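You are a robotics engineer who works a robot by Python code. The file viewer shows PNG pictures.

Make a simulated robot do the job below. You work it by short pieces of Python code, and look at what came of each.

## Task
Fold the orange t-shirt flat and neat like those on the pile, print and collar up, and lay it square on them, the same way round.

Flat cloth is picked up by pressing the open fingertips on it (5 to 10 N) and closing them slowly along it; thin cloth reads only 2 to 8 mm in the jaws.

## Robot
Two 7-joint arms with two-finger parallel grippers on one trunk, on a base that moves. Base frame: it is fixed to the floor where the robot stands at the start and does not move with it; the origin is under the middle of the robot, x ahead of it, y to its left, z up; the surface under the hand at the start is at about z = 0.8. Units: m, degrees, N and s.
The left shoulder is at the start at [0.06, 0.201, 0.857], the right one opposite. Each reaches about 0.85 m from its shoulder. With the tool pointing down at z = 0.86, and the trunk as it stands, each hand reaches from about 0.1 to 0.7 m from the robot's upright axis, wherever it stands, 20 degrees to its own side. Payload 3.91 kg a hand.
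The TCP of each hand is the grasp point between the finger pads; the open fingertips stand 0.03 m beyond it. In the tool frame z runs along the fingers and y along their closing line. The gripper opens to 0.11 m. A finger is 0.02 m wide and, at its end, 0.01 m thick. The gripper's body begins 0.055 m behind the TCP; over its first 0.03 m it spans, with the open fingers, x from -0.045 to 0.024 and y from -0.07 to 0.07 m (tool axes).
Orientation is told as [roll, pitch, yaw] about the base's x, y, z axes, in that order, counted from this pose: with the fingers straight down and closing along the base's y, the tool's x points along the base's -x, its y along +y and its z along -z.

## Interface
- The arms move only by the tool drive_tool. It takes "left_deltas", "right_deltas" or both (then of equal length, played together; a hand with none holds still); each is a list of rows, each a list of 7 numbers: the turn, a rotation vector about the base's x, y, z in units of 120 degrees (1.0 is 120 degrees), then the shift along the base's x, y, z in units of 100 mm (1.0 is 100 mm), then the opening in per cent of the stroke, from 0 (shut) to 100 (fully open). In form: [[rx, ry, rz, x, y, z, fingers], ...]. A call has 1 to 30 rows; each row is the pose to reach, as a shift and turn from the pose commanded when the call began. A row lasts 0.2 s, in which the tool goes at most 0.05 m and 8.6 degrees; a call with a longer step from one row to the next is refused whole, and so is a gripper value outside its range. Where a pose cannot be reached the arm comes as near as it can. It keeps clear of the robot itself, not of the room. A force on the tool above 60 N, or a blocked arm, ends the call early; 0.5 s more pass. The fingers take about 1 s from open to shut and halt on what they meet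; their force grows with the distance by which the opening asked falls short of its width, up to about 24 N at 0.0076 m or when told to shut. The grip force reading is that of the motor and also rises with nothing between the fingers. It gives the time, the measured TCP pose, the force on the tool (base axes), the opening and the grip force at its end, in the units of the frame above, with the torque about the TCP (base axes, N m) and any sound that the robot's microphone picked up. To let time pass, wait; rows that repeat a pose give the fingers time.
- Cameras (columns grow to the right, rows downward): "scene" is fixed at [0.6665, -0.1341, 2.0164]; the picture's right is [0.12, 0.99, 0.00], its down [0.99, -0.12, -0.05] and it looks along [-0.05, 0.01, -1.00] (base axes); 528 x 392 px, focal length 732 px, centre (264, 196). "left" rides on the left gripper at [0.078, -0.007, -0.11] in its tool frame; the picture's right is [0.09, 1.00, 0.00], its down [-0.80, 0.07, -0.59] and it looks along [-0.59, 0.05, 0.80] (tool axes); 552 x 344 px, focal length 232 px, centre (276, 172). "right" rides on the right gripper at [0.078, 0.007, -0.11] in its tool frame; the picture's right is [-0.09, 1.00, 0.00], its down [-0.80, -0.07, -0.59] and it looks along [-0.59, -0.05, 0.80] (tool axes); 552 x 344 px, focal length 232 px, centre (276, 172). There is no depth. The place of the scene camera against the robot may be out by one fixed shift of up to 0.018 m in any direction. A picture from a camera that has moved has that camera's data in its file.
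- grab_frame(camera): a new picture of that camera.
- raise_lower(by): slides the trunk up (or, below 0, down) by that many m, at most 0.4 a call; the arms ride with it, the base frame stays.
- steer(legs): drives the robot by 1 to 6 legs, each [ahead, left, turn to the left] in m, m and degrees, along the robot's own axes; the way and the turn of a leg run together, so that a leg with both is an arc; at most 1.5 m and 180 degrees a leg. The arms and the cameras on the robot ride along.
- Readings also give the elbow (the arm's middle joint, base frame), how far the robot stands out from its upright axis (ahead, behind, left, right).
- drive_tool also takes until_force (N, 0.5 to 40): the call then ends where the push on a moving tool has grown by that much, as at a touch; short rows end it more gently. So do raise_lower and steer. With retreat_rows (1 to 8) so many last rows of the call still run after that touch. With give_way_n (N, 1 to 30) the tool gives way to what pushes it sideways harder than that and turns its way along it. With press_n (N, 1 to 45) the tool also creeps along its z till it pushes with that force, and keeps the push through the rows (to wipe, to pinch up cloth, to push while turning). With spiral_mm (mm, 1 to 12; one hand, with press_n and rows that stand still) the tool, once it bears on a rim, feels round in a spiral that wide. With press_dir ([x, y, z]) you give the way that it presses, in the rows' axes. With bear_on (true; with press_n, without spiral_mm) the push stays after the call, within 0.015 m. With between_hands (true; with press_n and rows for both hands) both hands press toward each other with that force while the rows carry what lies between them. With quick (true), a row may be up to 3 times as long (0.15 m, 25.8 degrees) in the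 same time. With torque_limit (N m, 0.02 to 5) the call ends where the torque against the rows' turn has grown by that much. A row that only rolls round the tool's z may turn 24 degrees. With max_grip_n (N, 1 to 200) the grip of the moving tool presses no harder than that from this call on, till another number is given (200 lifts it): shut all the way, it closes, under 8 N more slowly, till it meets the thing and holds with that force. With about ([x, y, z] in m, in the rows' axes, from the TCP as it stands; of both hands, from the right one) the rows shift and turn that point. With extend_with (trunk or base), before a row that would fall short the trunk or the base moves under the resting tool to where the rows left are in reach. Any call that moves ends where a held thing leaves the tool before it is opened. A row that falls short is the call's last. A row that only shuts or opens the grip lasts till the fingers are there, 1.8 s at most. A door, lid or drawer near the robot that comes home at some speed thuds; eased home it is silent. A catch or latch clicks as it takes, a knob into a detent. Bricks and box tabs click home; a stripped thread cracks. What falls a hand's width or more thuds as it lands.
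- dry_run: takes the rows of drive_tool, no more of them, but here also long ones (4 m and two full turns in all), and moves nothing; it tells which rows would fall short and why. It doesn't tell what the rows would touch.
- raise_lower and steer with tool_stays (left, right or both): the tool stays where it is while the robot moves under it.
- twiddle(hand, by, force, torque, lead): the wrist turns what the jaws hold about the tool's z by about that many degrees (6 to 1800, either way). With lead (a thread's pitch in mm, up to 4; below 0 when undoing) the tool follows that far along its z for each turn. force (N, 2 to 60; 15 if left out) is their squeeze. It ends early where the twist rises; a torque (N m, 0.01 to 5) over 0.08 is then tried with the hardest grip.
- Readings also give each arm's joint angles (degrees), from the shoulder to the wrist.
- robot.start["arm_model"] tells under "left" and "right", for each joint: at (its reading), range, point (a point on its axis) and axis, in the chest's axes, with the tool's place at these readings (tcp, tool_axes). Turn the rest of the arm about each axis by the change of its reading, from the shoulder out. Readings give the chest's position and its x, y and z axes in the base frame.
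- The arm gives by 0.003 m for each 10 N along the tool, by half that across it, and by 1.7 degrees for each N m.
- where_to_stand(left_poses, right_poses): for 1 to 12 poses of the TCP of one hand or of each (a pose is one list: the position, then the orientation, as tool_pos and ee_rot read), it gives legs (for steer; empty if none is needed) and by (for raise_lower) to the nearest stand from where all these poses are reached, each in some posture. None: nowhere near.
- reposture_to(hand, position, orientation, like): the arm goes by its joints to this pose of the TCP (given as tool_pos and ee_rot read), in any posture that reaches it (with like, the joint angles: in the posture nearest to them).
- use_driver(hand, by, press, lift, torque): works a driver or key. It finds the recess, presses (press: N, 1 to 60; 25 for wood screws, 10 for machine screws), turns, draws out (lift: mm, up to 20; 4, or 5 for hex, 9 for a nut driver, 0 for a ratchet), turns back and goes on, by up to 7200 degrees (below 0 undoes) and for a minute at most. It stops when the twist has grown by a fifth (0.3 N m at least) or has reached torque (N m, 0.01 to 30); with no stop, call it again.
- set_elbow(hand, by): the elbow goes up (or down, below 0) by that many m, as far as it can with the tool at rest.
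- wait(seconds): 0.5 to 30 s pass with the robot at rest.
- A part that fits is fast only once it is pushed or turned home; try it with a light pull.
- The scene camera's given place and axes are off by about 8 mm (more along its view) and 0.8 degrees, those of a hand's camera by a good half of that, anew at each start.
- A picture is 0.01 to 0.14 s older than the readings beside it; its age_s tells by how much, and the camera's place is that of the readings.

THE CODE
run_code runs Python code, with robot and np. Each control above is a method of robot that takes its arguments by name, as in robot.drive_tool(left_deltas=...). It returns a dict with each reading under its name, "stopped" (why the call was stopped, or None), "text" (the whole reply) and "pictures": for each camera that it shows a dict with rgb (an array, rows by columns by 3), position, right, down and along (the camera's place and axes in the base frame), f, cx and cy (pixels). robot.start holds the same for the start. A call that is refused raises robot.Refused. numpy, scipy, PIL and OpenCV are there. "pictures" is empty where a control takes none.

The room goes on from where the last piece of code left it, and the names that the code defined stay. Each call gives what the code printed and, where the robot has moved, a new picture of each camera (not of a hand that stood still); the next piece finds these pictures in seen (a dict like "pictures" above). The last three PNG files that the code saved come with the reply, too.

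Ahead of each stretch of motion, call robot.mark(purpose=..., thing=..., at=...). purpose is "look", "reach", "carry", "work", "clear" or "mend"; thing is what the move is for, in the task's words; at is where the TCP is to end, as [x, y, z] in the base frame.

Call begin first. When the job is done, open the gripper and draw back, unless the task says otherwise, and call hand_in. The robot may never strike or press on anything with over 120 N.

Request:
begin()

```text
The code runs in /workdir/runs/start0.
time_s: 0.0
left_tool_pos: [0.444, 0.0414, 1.0711]
left_ee_rot: [0.0, -0.1, 0.0]
left_contact_force: [0.0, 0.0, 0.0]
left_wrist_torque: [0.0, 0.0, 0.0]
left_grip_width: 0.1099
left_grasp_force: 0.0
left_joint angles: [-38.6, 30.9, -2.0, 49.8, -16.1, 110.6, 32.5]
left_elbow: [0.196, 0.199, 1.166]
right_tool_pos: [0.4179, -0.351, 1.0937]
right_ee_rot: [0.0, 0.1, 0.0]
right_contact_force: [0.0, 0.0, 0.0]
right_wrist_torque: [0.0, 0.0, 0.0]
right_grip_width: 0.1099
right_grasp_force: 0.0
right_joint angles: [-2.7, 13.1, -1.1, 50.6, -22.0, 115.2, -7.9]
right_elbow: [0.136, -0.311, 1.167]
trunk travel left (down, up): [-0.301, 0.289]
robot x, y, heading: [0.0007, 0.0047, 0.1]
stands out: [0.5, 0.29, 0.3, 0.42]
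chest position: [0.0014, -0.0006, 0.8564]
chest axes: [[1.0, 0.0, -0.0017], [0.0, 1.0, 0.0007], [0.0017, -0.0007, 1.0]]
at 0 s; pictures: scene, right, left
```

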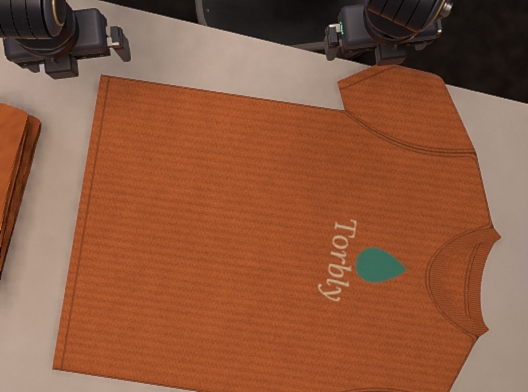

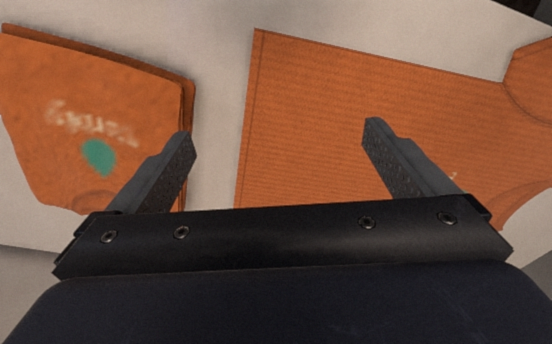

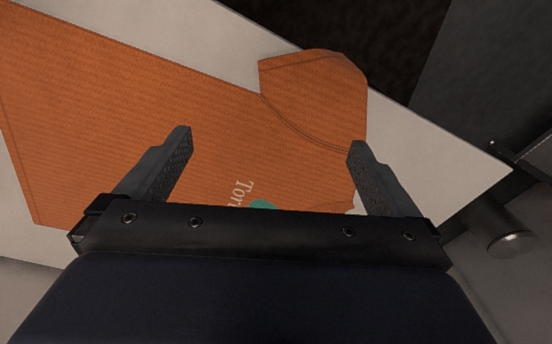

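```python
import numpy as np, cv2
from PIL import Image
print(robot.start.keys())
P=robot.start['pictures']
for k,v in P.items():
    print(k,{a:(np.round(b,4) if a!='rgb' else b.shape) for a,b in v.items()})
    Image.fromarray(v['rgb']).resize((v['rgb'].shape[1]*3,v['rgb'].shape[0]*3),Image.LANCZOS).save(f'{k}0.png')
print(robot.start['arm_model'])
print(robot.start['text'])
```

```text
dict_keys(['stopped', 'text', 'time_s', 'left_tool_pos', 'left_ee_rot', 'left_contact_force', 'left_wrist_torque', 'left_grip_width', 'left_grasp_force', 'left_joint angles', 'left_elbow', 'right_tool_pos', 'right_ee_rot', 'right_contact_force', 'right_wrist_torque', 'right_grip_width', 'right_grasp_force', 'right_joint angles', 'right_elbow', 'trunk travel left (down, up)', 'robot x, y, heading', 'stands out', 'chest position', 'chest axes', 'pictures', 'arm_model'])
scene {'position': array([ 0.6665, -0.1341,  2.0164]), 'right': array([0.1213, 0.9926, 0.    ]), 'down': array([ 0.9911, -0.1211, -0.0549]), 'along': array([-0.0545,  0.0067, -0.9985]), 'f': np.float64(731.5), 'cx': np.float64(264.0), 'cy': np.float64(196.0), 'age_s': np.float64(0.045), 'rgb': (392, 528, 3)}
right {'position': array([ 0.3398, -0.3444,  1.2042]), 'right': array([ 8.950e-02,  9.959e-01, -1.000e-04]), 'down': array([ 0.8023, -0.0721,  0.5926]), 'along': array([ 0.5902, -0.0531, -0.8056]), 'f': np.float64(232.3), 'cx': np.float64(276.0), 'cy': np.float64(172.0), 'age_s': np.float64(0.027), 'rgb': (344, 552, 3)}
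left {'position': array([0.366 , 0.0348, 1.1799]), 'right': array([-8.800e-02,  9.962e-01,  7.000e-04]), 'down': array([0.8008, 0.0703, 0.5948]), 'along': array([ 0.5925,  0.0529, -0.8039]), 'f': np.float64(232.3), 'cx': np.float64(276.0), 'cy': np.float64(172.0), 'age_s': np.float64(0.021), 'rgb': (344, 552, 3)}
{'left': {'at': [-38.61, 30.9, -2.04, 49.83, -16.08, 110.65, 32.55], 'range': [[-129.0, 129.0], [-84.0, 118.0], [-147.0, 147.0], [2.0, 152.0], [-164.0, 164.0], [-115.0, 115.0], [-172.0, 172.0]], 'point': [[0.0588, 0.1467, -0.151], [0.0586, 0.202, 0.0002], [0.0991, 0.2014, 0.0931], [0.1937, 0.1999, 0.31], [0.2723, 0.1497, 0.3456], [0.4393, 0.0431, 0.4214], [0.4397, 0.043, 0.3514]], 'axis': [[-0.0016, 0.3436, 0.9391], [0.6244, 0.7339, -0.2674], [-0.3998, 0.0062, -0.9166], [0.6002, 0.7576, -0.2567], [-0.7873, 0.5027, -0.357], [0.5375, 0.8432, 0.0021], [-0.0051, 0.0008, 1.0]], 'slides': [False, False, False, False, False, False, False], 'tcp': [0.4404, 0.0429, 0.2164], 'tool_axes': [[-1.0, -0.0006, -0.0051], [-0.0006, 1.0, -0.0008], [0.0051, -0.0008, -1.0]]}, 'right': {'at': [-2.69, 13.07, -1.05, 50.65, -22.03, 115.15, -7.94], 'range': [[-129.0, 129.0], [-84.0, 118.0], [-147.0, 147.0], [2.0, 152.0], [-164.0, 164.0], [-115.0, 115.0], [-172.0, 172.0]], 'point': [[0.0588, -0.1457, -0.1508], [0.0586, -0.2008, 0.0005], [0.0813, -0.2336, 0.0937], [0.1344, -0.3101, 0.3112], [0.2238, -0.3226, 0.3538], [0.4138, -0.3492, 0.4444], [0.414, -0.3493, 0.3744]], 'axis': [[0.0016, 0.3422, -0.9396], [-0.0476, 0.9386, 0.3418], [0.2244, -0.3234, 0.9193], [-0.0297, 0.9406, 0.3381], [0.8955, -0.1253, 0.4271], [0.139, 0.9903, -0.0011], [0.0021, -0.0014, -1.0]], 'slides': [False, False, False, False, False, False, False], 'tcp': [0.4142, -0.3495, 0.2394], 'tool_axes': [[-1.0, 0.0009, -0.0021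], [0.0009, 1.0, -0.0014], [0.0021, -0.0014, -1.0]]}}
time_s: 0.0
left_tool_pos: [0.444, 0.0414, 1.0711]
left_ee_rot: [0.0, -0.1, 0.0]
left_contact_force: [0.0, 0.0, 0.0]
left_wrist_torque: [0.0, 0.0, 0.0]
left_grip_width: 0.1099
left_grasp_force: 0.0
left_joint angles: [-38.6, 30.9, -2.0, 49.8, -16.1, 110.6, 32.5]
left_elbow: [0.196, 0.199, 1.166]
right_tool_pos: [0.4179, -0.351, 1.0937]
right_ee_rot: [0.0, 0.1, 0.0]
right_contact_force: [0.0, 0.0, 0.0]
right_wrist_torque: [0.0, 0.0, 0.0]
right_grip_width: 0.1099
right_grasp_force: 0.0
right_joint angles: [-2.7, 13.1, -1.1, 50.6, -22.0, 115.2, -7.9]
right_elbow: [0.136, -0.311, 1.167]
trunk travel left (down, up): [-0.301, 0.289]
robot x, y, heading: [0.0007, 0.0047, 0.1]
stands out: [0.5, 0.29, 0.3, 0.42]
chest position: [0.0014, -0.0006, 0.8564]
chest axes: [[1.0, 0.0, -0.0017], [0.0, 1.0, 0.0007], [0.0017, -0.0007, 1.0]]
at 0 s; pictures: scene0.png, right0.png, left0.png
```

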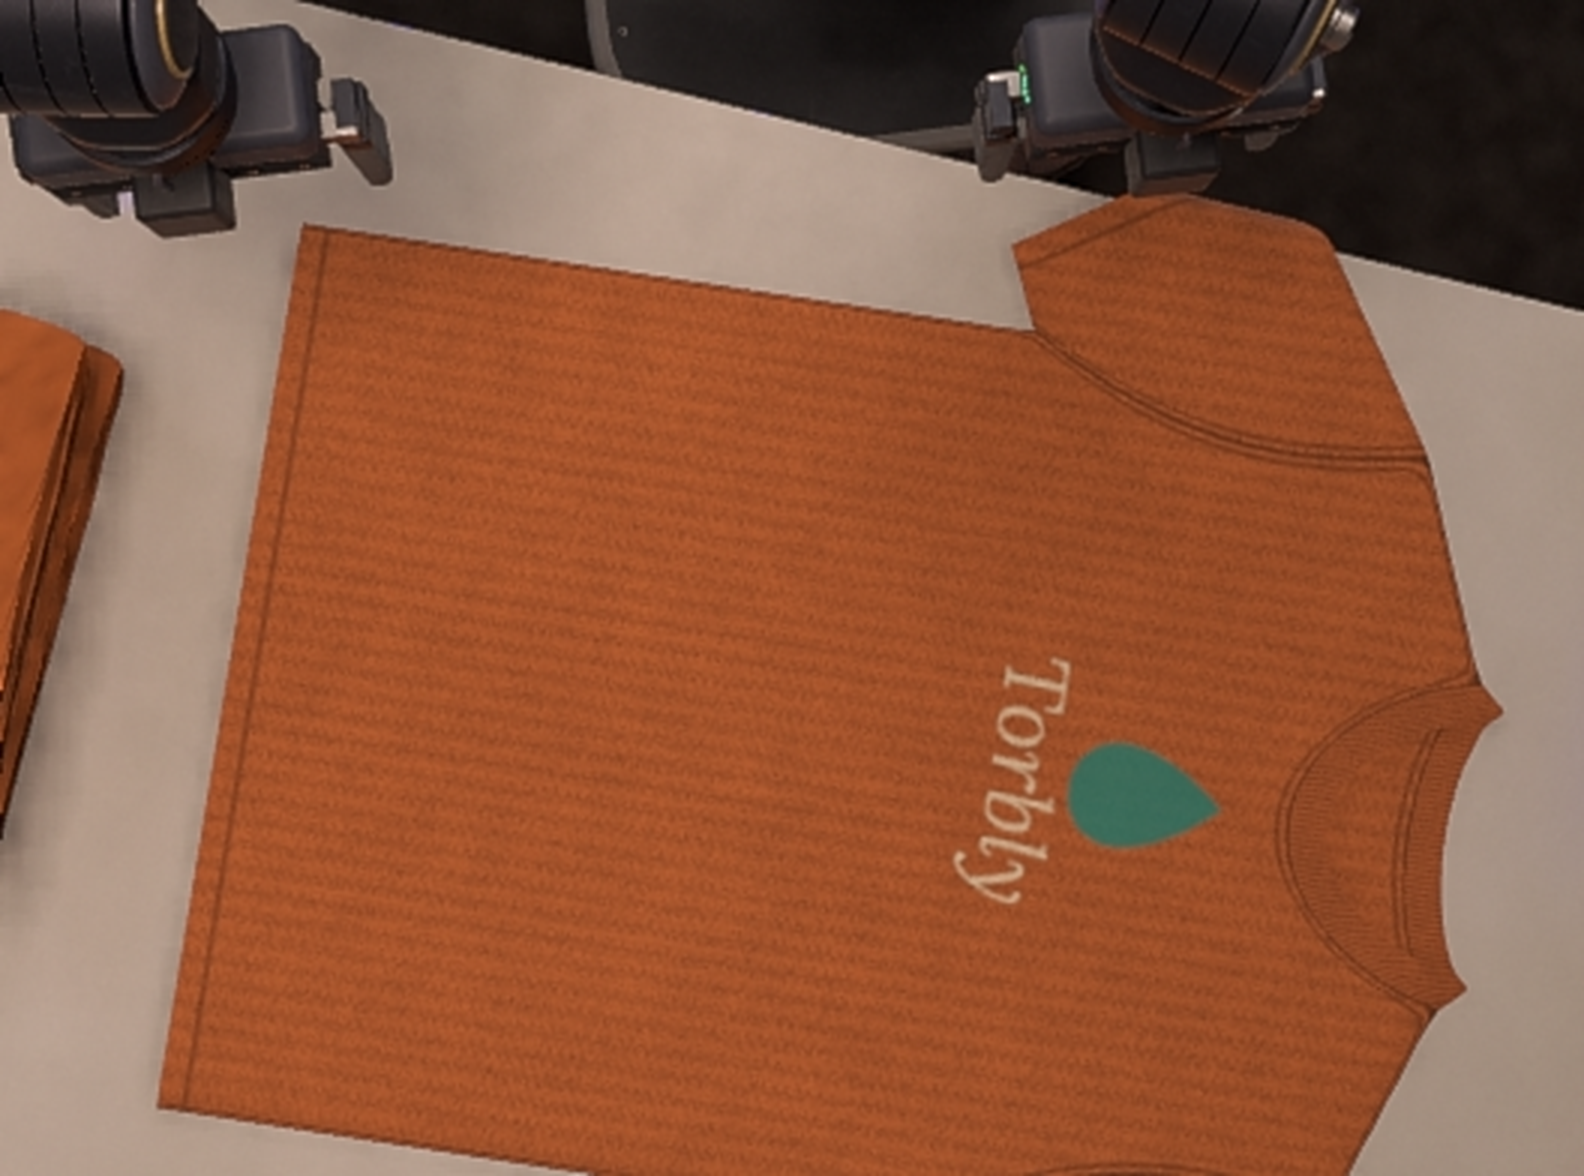

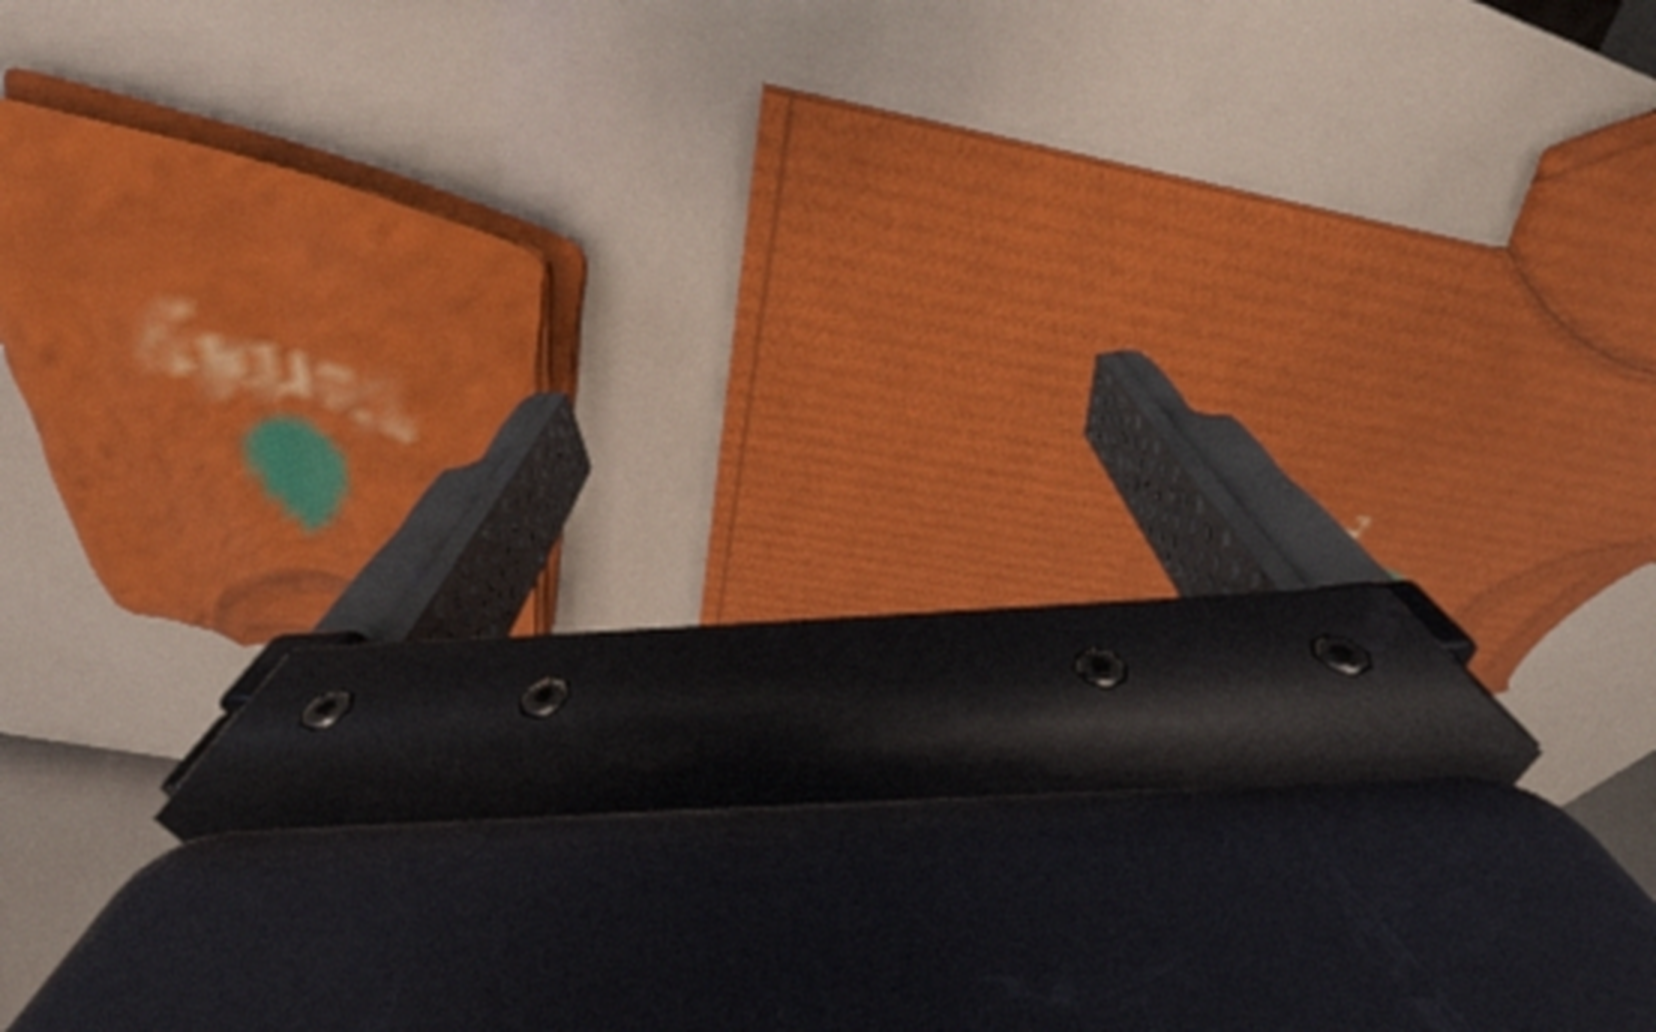

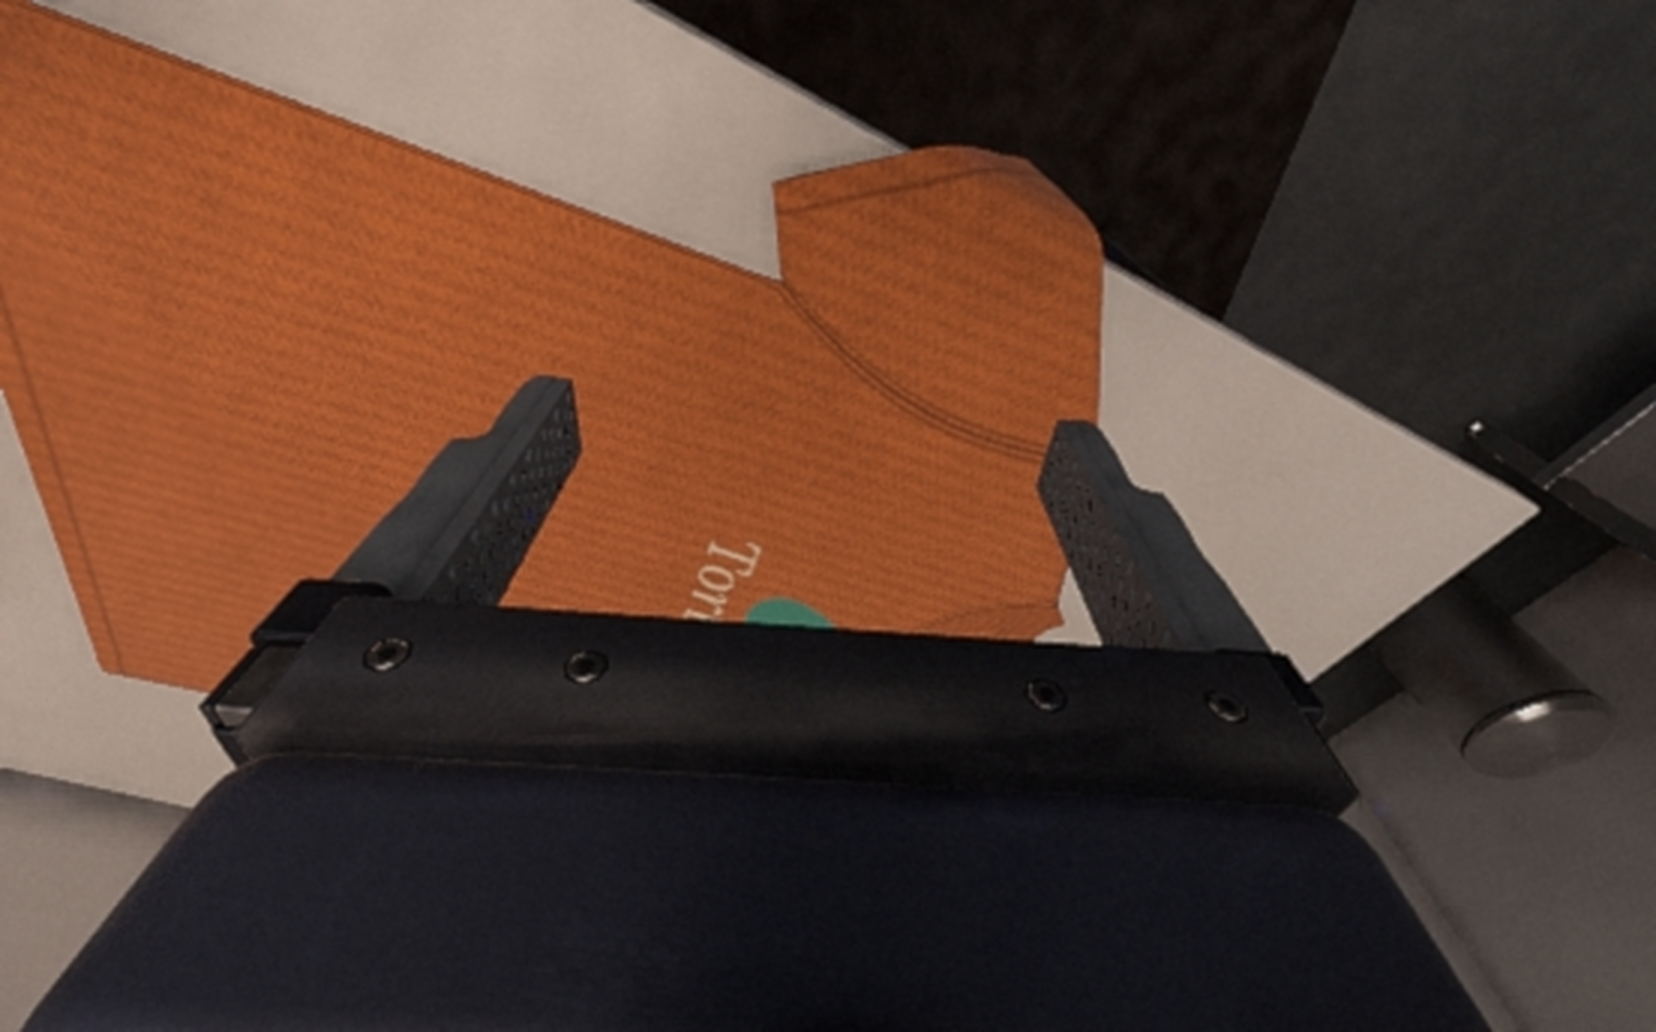

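```python
def ray(c,u,v):
    d=np.array(c['along'])+np.array(c['right'])*(u-c['cx'])/c['f']+np.array(c['down'])*(v-c['cy'])/c['f']
    return np.array(c['position']),d
def pix2w(c,u,v,z=0.8):
    o,d=ray(c,u,v); return o+d*(z-o[2])/d[2]
def w2pix(c,p):
    d=np.asarray(p)-np.array(c['position'])
    a=d@np.array(c['along'])
    return c['cx']+c['f']*(d@np.array(c['right']))/a, c['cy']+c['f']*(d@np.array(c['down']))/a, a
def tri(obs):
    A=np.zeros((3,3));b=np.zeros(3)
    for c,u,v in obs:
        o,d=ray(c,u,v);d=d/np.linalg.norm(d);M=np.eye(3)-np.outer(d,d);A+=M;b+=M@o
    p=np.linalg.solve(A,b)
    return p,[np.round(np.array(w2pix(c,p)[:2])-[u,v],1) for c,u,v in obs]
def ortho(c,z=0.8,xr=(0.1,1.2),yr=(-1.0,0.55),res=0.001,grid=True):
    # picture: up = +x, left=+y
    xs=np.arange(xr[1],xr[0],-res); ys=np.arange(yr[1],yr[0],-res)
    X,Y=np.meshgrid(xs,ys,indexing='ij')
    pts=np.stack([X,Y,np.full_like(X,z)],-1)
    u,v,a=w2pix(c,pts)
    u=np.where(a>0.01,u,-10);v=np.where(a>0.01,v,-10)
    im=cv2.remap(np.ascontiguousarray(c['rgb']),(u-0.5).astype(np.float32),(v-0.5).astype(np.float32),cv2.INTER_CUBIC)
    if grid:
        im=im.copy()
        for x in np.arange(np.ceil(xr[0]*10)/10,xr[1],0.1):
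            r=int(round((xr[1]-x)/res)); cv2.line(im,(0,r),(im.shape[1],r),(0,200,255),1); cv2.putText(im,f'{x:.1f}',(2,r-2),0,0.5,(255,255,0),1)
        for y in np.arange(np.ceil(yr[0]*10)/10,yr[1],0.1):
            r=int(round((yr[1]-y)/res)); cv2.line(im,(r,0),(r,im.shape[0]),(0,200,255),1); cv2.putText(im,f'{y:.1f}',(r+2,14),0,0.5,(255,255,0),1)
    return im
S,R,L=P['scene'],P['right'],P['left']
print(tri([(S,303/3,225/3),(R,765/3,85/3)]))
print(tri([(S,1033/3,331/3),(R,1507/3,249/3),(L,781/3,283/3)]))
print(tri([(S,1013/3,245/3),(R,1541/3,153/3),(L,773/3,183/3)]))
print(tri([(S,159/3,1107/3),(L,102/3,670/3)]))
print(tri([(R,1507/3,249/3),(L,781/3,283/3)]))
for k in P: Image.fromarray(ortho(P[k])).save(f'o_{k}.png')
```

```text
(array([ 0.36774186, -0.37463023,  0.80825479]), [array([-1.7,  0.8]), array([ 2. , -1.1])])
(array([0.48131525, 0.02054306, 0.81198756]), [array([-1.4,  3.6]), array([3.5, 0.3]), array([-0.1, -3.8])])
(array([0.43314201, 0.01500746, 0.81161136]), [array([-1.7,  4.2]), array([ 3.9, -0.1]), array([ 0.4, -4.7])])
(array([ 0.84046344, -0.50126577,  0.80841372]), [array([0.7, 0.5]), array([-0.7, -0.2])])
(array([0.48593455, 0.02083648, 0.80590122]), [array([-0.5,  2.1]), array([ 0.2, -2.1])])
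at 0 s; pictures: o_scene.png, o_right.png, o_left.png
```

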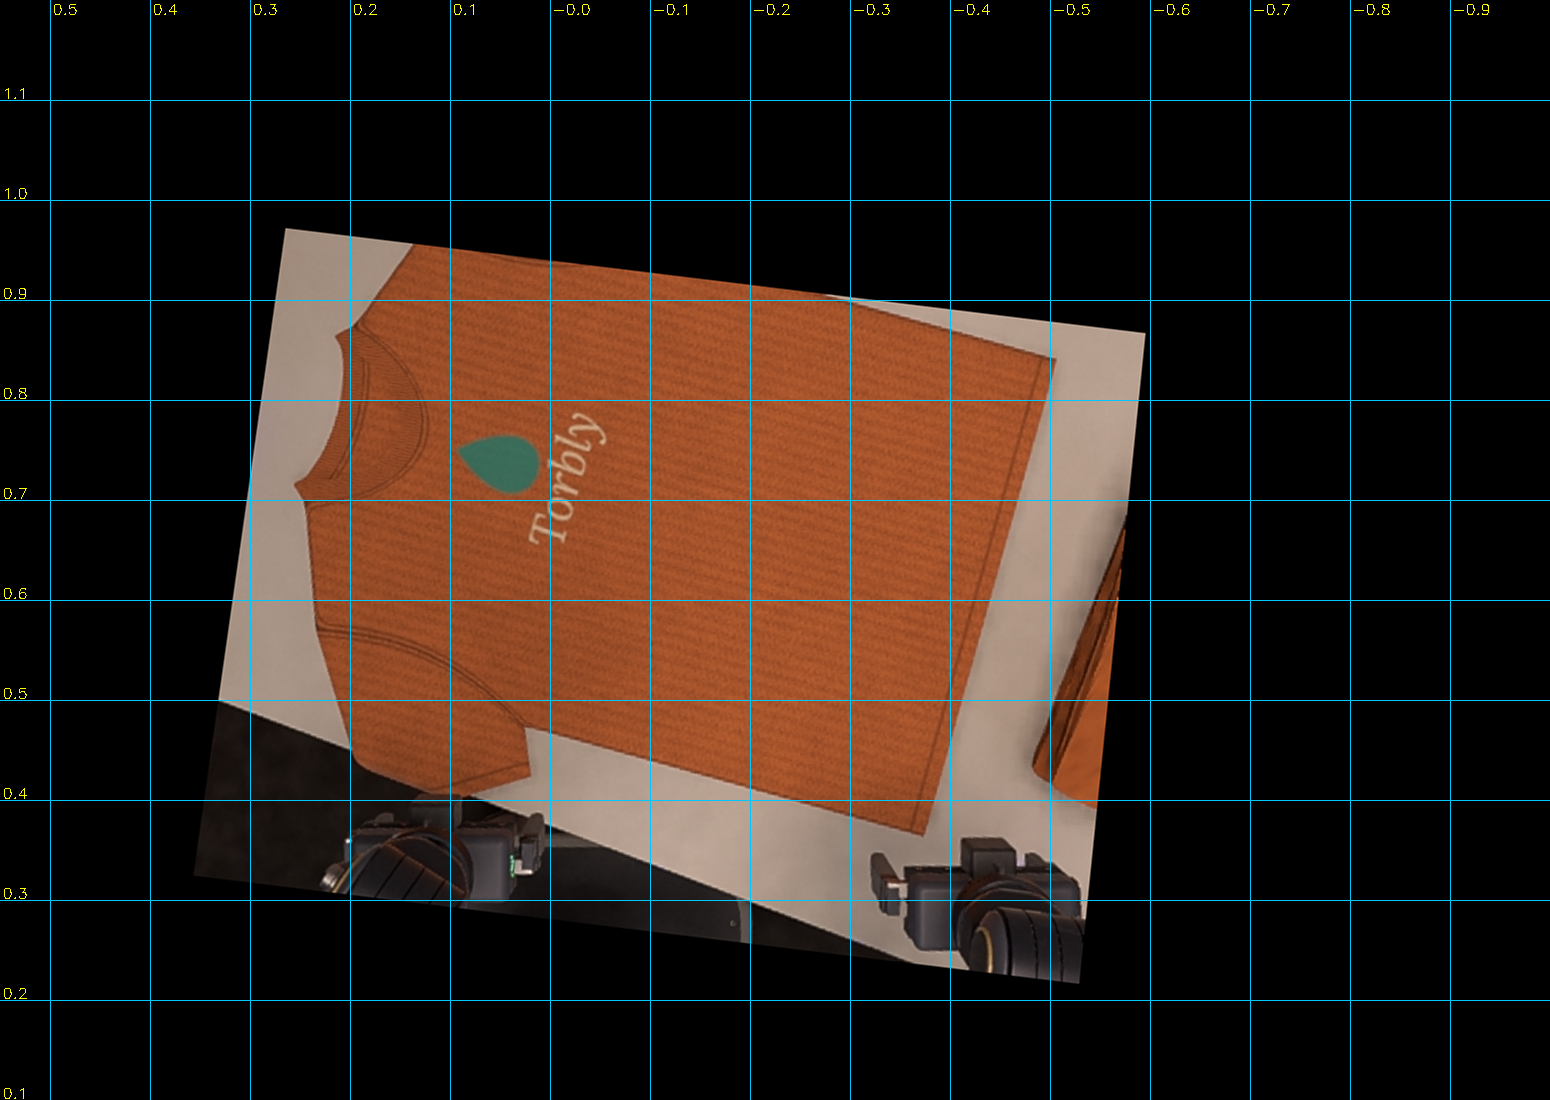

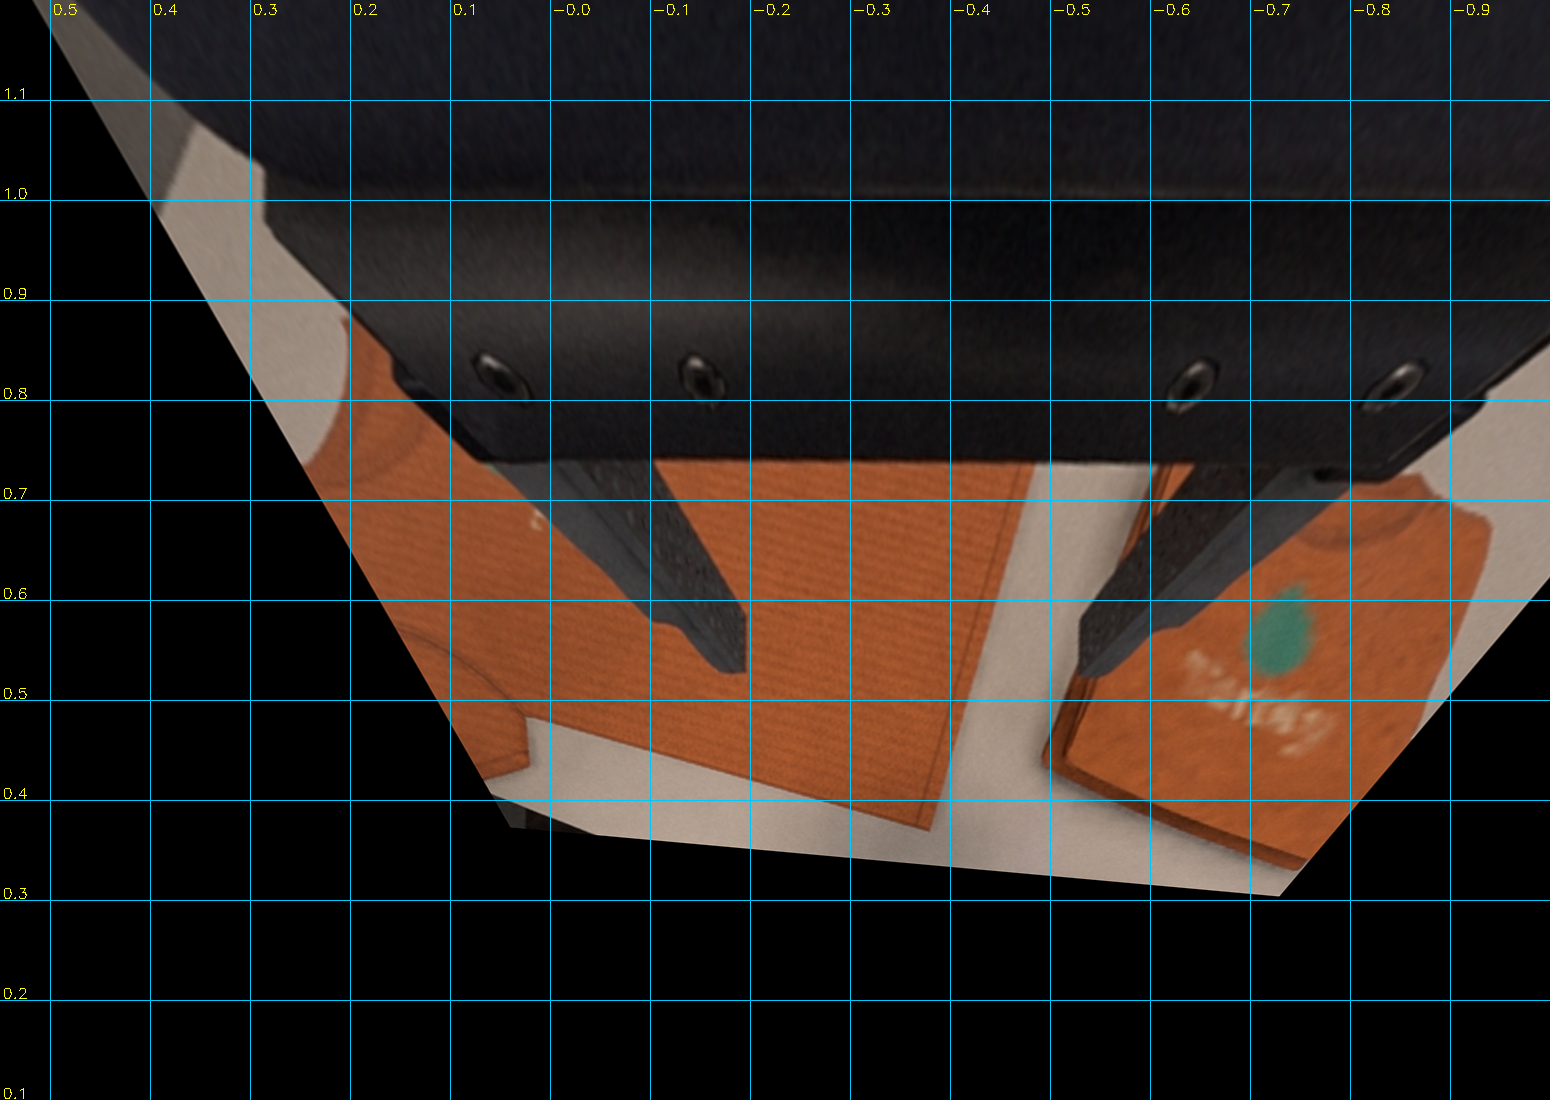

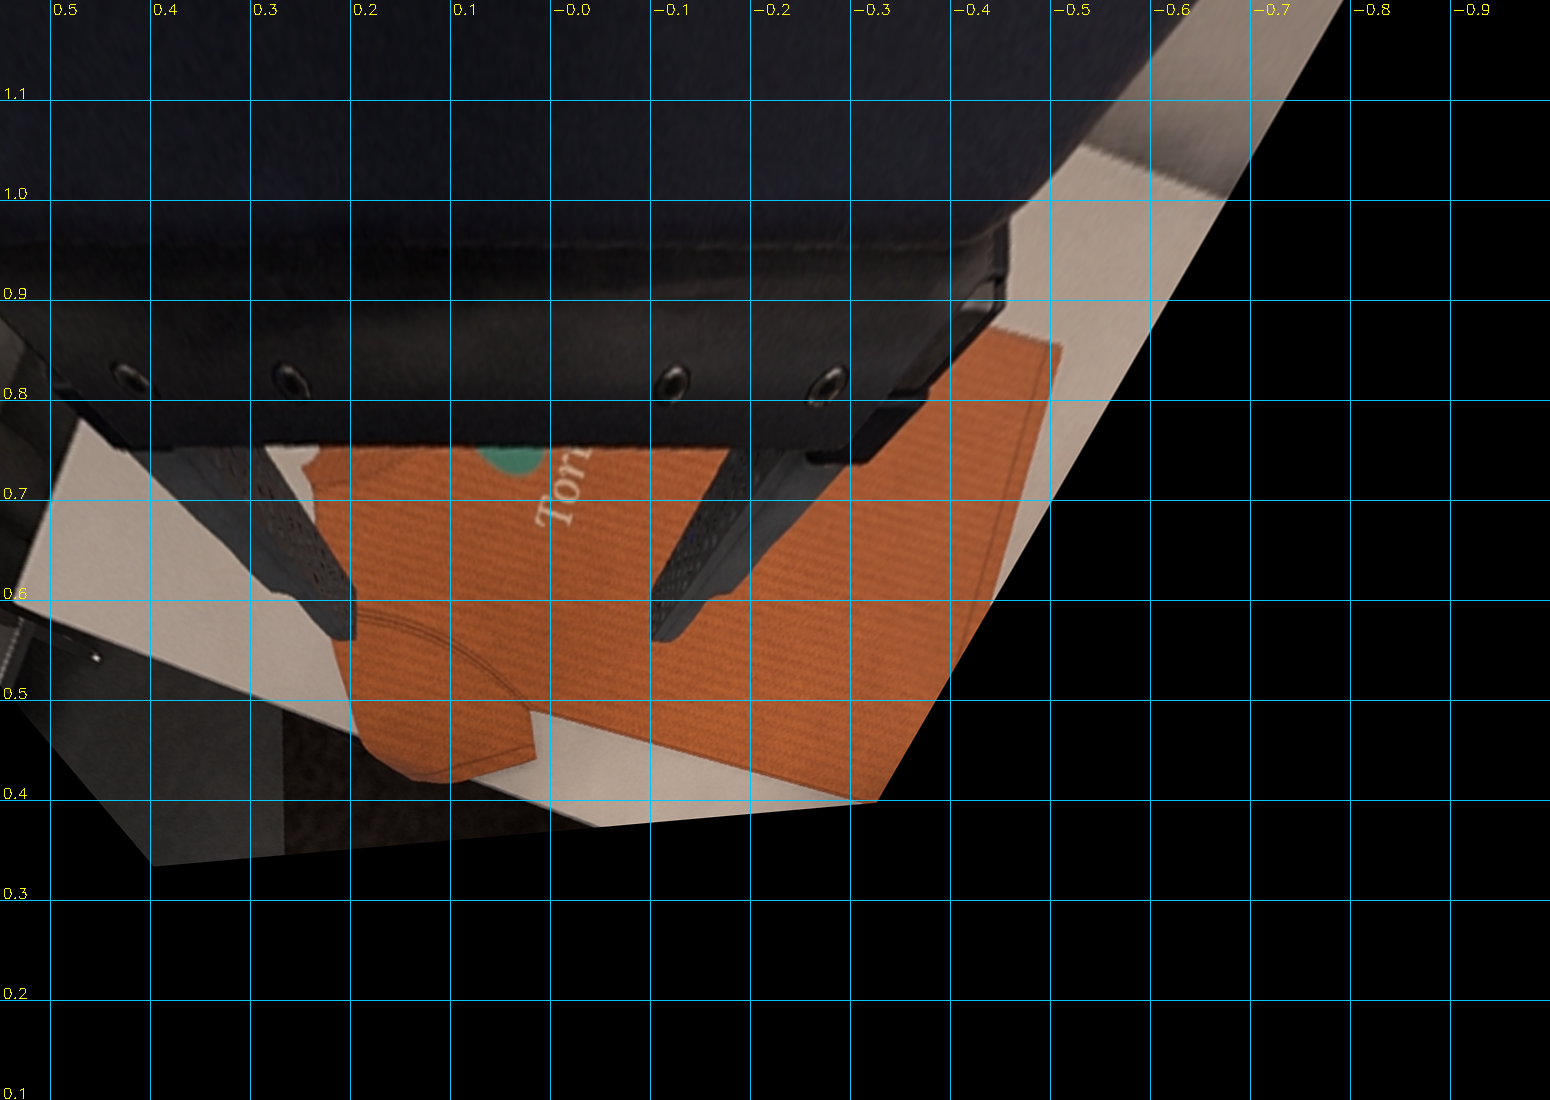

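```python
import shutil
from scipy.spatial.transform import Rotation as Rot
from scipy.optimize import least_squares
AM=robot.start['arm_model']
def fk(hand,q):
    m=AM[hand];T=np.eye(4);pts=[]
    for i in range(7):
        ax=np.array(m['axis'][i]);ax=ax/np.linalg.norm(ax);p=np.array(m['point'][i])
        pts.append(T[:3,:3]@p+T[:3,3])
        Rm=Rot.from_rotvec(ax*np.radians(q[i]-m['at'][i])).as_matrix()
        Ti=np.eye(4);Ti[:3,:3]=Rm;Ti[:3,3]=p-Rm@p;T=T@Ti
    return T[:3,:3]@np.array(m['tcp'])+T[:3,3], T[:3,:3]@np.array(m['tool_axes']).T, pts
R0=np.diag([-1.,1,-1])
def ik(hand,p,Rm,q0=None):
    m=AM[hand];lo,hi=np.array(m['range']).T
    q0=np.array(m['at']) if q0 is None else np.array(q0)
    q0=np.clip(q0,lo+2.1,hi-2.1)
    def f(q):
        a,b,_=fk(hand,q)
        return np.r_[(a-p)*1000,Rot.from_matrix(b@Rm.T).as_rotvec()*200,(q-q0)*0.01]
    r=least_squares(f,q0,bounds=(lo+2,hi-2),max_nfev=60)
    return r.x,np.linalg.norm(r.fun[:3]),np.degrees(np.linalg.norm(r.fun[3:6])/200)
# pile crops
c=S['rgb'][90:310,0:60]; Image.fromarray(c).resize((60*6,220*6),Image.LANCZOS).save('a.png')
c=R['rgb'][10:230,0:220]; Image.fromarray(c).resize((220*6,220*6),Image.LANCZOS).save('b.png')
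print(tri([(S,84/3,345/3),(R,545/3,258/3)]))
print(tri([(S,122/3,365/3),(R,585/3,255/3)]))
Image.fromarray(ortho(R,z=0.85,xr=(0.25,0.8),yr=(-1.0,-0.4),res=0.0005)).save('c.png')
```

```text
(array([ 0.42768275, -0.48811695,  0.85523712]), [array([-1.8, -0.3]), array([2.1, 0.1])])
(array([ 0.4352539 , -0.47818417,  0.82601615]), [array([-2.2, -0.2]), array([ 2.3, -0. ])])
at 0 s; pictures: a.png, b.png, c.png
```

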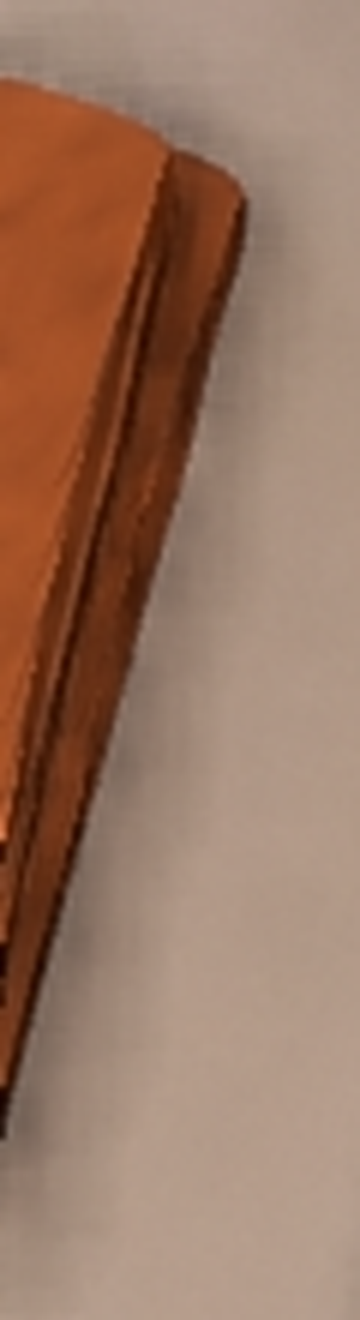

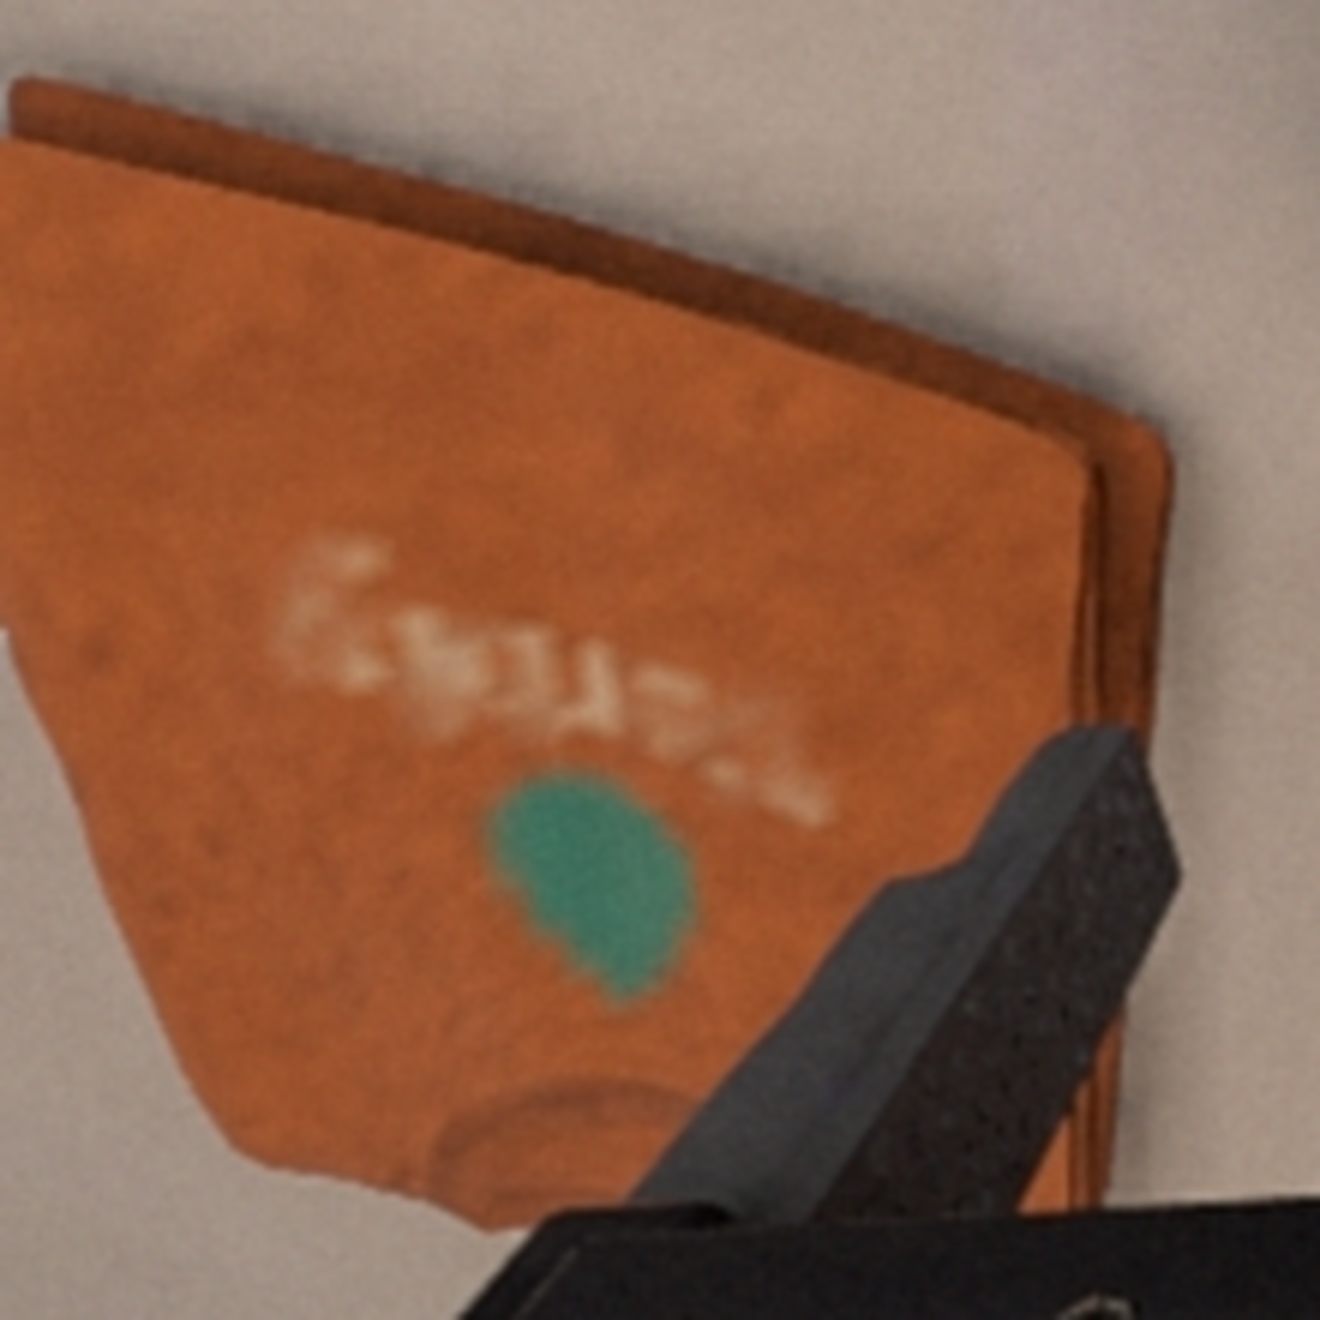

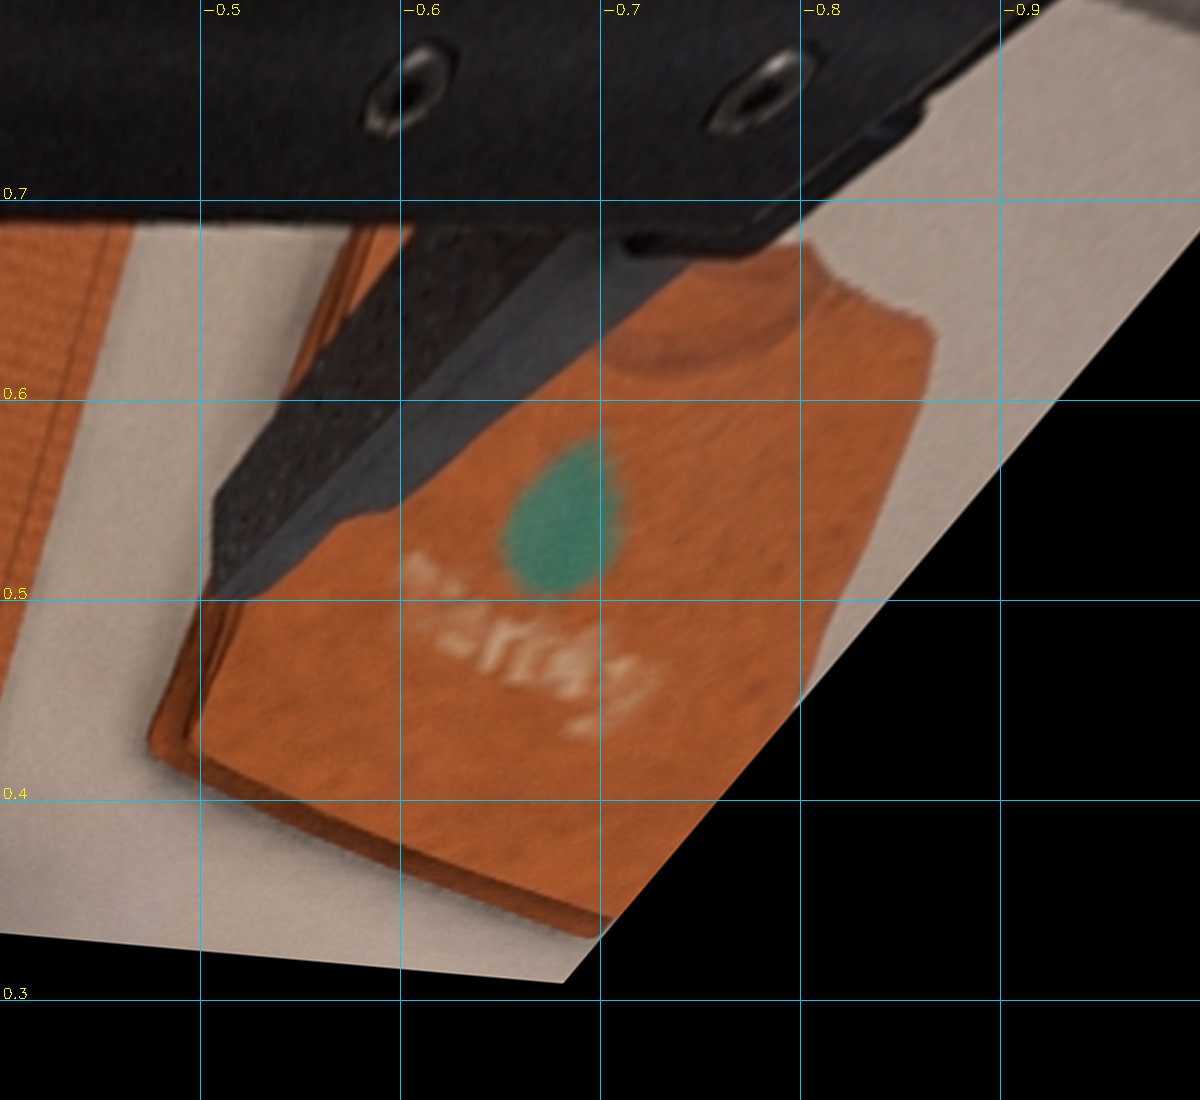

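```python
TH=np.radians(-15.5)
Bv=np.array([np.cos(TH),np.sin(TH),0]);Av=np.array([-np.sin(TH),np.cos(TH),0]);Hc=np.array([0.607,-0.440,0.8])
def Rz(d): return Rot.from_euler('z',d,degrees=True).as_matrix()
def toolR(yaw,tilt=0,axis=None):
    # tilt>0: fingers point along +B (away); axis = horizontal direction in which the fingers lean
    axis=Bv if axis is None else np.asarray(axis)
    k=np.cross([0,0,-1.],axis)
    return Rot.from_rotvec(k*np.radians(tilt)).as_matrix()@Rz(yaw)@R0
def tip2tcp(tip,Rm): return np.asarray(tip)-0.03*Rm[:,2]
def sp(s,t,h=0): return Hc+s*Av+t*Bv+np.array([0,0,h])
poses=[('pinch1',-0.138,0,0),('top1',0.09,0.245,25),('end1',-0.225,0.015,35),('pinch2',0.023,0,0),('top2',-0.23,0.24,0),('top2b',-0.23,0.24,-10),('end2',-0.005,0.012,-15),('end2v',-0.005,0.012,0)]
for D in (0.62,0.58):
  for zc in (1.0,1.08,1.14):
    base=sp(0.33,-D);base[2]=zc;Rb=Rz(-15.5)
    out=[]
    for hand,s,yw in(('left',0.63,-105.5),('right',0.025,74.5)):
        q=None
        for n,t,h,ti in poses:
            Rm=toolR(yw,ti);p=tip2tcp(sp(s,t,h),Rm)
            q,e,ea=ik(hand,Rb.T@(p-base),Rb.T@Rm,q)
            if hand=='left': out.append(f'{n}:{e:.0f}/{ea:.0f} q4={q[3]:.0f} q6={q[5]:.0f} q7={q[6]:.0f}')
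    print(D,zc,base.round(3),out)
print(robot.where_to_stand.__doc__)
```

```text
0.62 1.0 [0.098 0.044 1.   ] ['pinch1:0/0 q4=96 q6=51 q7=-76', 'top1:0/0 q4=37 q6=74 q7=-89', 'end1:0/0 q4=140 q6=-16 q7=-106', 'pinch2:0/0 q4=48 q6=68 q7=-97', 'top2:0/0 q4=95 q6=82 q7=-87', 'top2b:0/0 q4=87 q6=92 q7=-89', 'end2:0/0 q4=31 q6=93 q7=-95', 'end2v:0/0 q4=59 q6=65 q7=-92']
0.62 1.08 [0.098 0.044 1.08 ] ['pinch1:0/0 q4=96 q6=43 q7=-69', 'top1:0/0 q4=50 q6=62 q7=-83', 'end1:0/0 q4=138 q6=-34 q7=-108', 'pinch2:0/0 q4=48 q6=61 q7=-96', 'top2:0/0 q4=105 q6=67 q7=-87', 'top2b:0/0 q4=97 q6=78 q7=-88', 'end2:0/0 q4=31 q6=85 q7=-95', 'end2v:0/0 q4=59 q6=57 q7=-91']
0.62 1.14 [0.098 0.044 1.14 ] ['pinch1:0/0 q4=93 q6=38 q7=-65', 'top1:0/0 q4=56 q6=54 q7=-80', 'end1:0/0 q4=133 q6=-44 q7=-110', 'pinch2:0/0 q4=44 q6=57 q7=-96', 'top2:0/0 q4=111 q6=56 q7=-87', 'top2b:0/0 q4=103 q6=67 q7=-88', 'end2:0/0 q4=26 q6=82 q7=-95', 'end2v:0/0 q4=57 q6=52 q7=-92']
0.58 1.0 [0.136 0.033 1.   ] ['pinch1:0/0 q4=105 q6=46 q7=-75', 'top1:0/0 q4=53 q6=68 q7=-85', 'end1:0/0 q4=146 q6=-19 q7=-110', 'pinch2:0/0 q4=63 q6=61 q7=-95', 'top2:0/0 q4=101 q6=82 q7=-86', 'top2b:0/0 q4=95 q6=91 q7=-87', 'end2:0/0 q4=51 q6=83 q7=-92', 'end2v:0/0 q4=72 q6=59 q7=-89']
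0.58 1.08 [0.136 0.033 1.08 ] ['pinch1:0/0 q4=105 q6=38 q7=-66', 'top1:0/0 q4=64 q6=57 q7=-80', 'end1:0/0 q4=144 q6=-40 q7=-112', 'pinch2:0/0 q4=63 q6=53 q7=-94', 'top2:0/0 q4=112 q6=67 q7=-86', 'top2b:0/0 q4=105 q6=77 q7=-87', 'end2:0/0 q4=51 q6=75 q7=-92', 'end2v:0/0 q4=72 q6=50 q7=-88']
0.58 1.14 [0.136 0.033 1.14 ] ['pinch1:0/0 q4=102 q6=32 q7=-60', 'top1:0/0 q4=69 q6=50 q7=-75', 'end1:0/0 q4=139 q6=-50 q7=-114', 'pinch2:0/0 q4=60 q6=48 q7=-94', 'top2:0/0 q4=118 q6=55 q7=-86', 'top2b:0/0 q4=111 q6=65 q7=-87', 'end2:0/0 q4=48 q6=71 q7=-92', 'end2v:0/0 q4=70 q6=45 q7=-89']
None
at 0 s; pictures: none, as the robot has not moved
```

```python
g=robot.grab_frame(camera='scene')['pictures']['scene']
def gam(c,g=0.45): return (255*(c/255.)**g).astype(np.uint8)
Image.fromarray(gam(g['rgb'][0:110,150:528])).resize((378*4,440),Image.LANCZOS).save('a.png')
Image.fromarray(gam(L['rgb'][0:344,200:552])).resize((352*3,344*3),Image.LANCZOS).save('b.png')
```

```text
at 0 s; pictures: a.png, b.png
```

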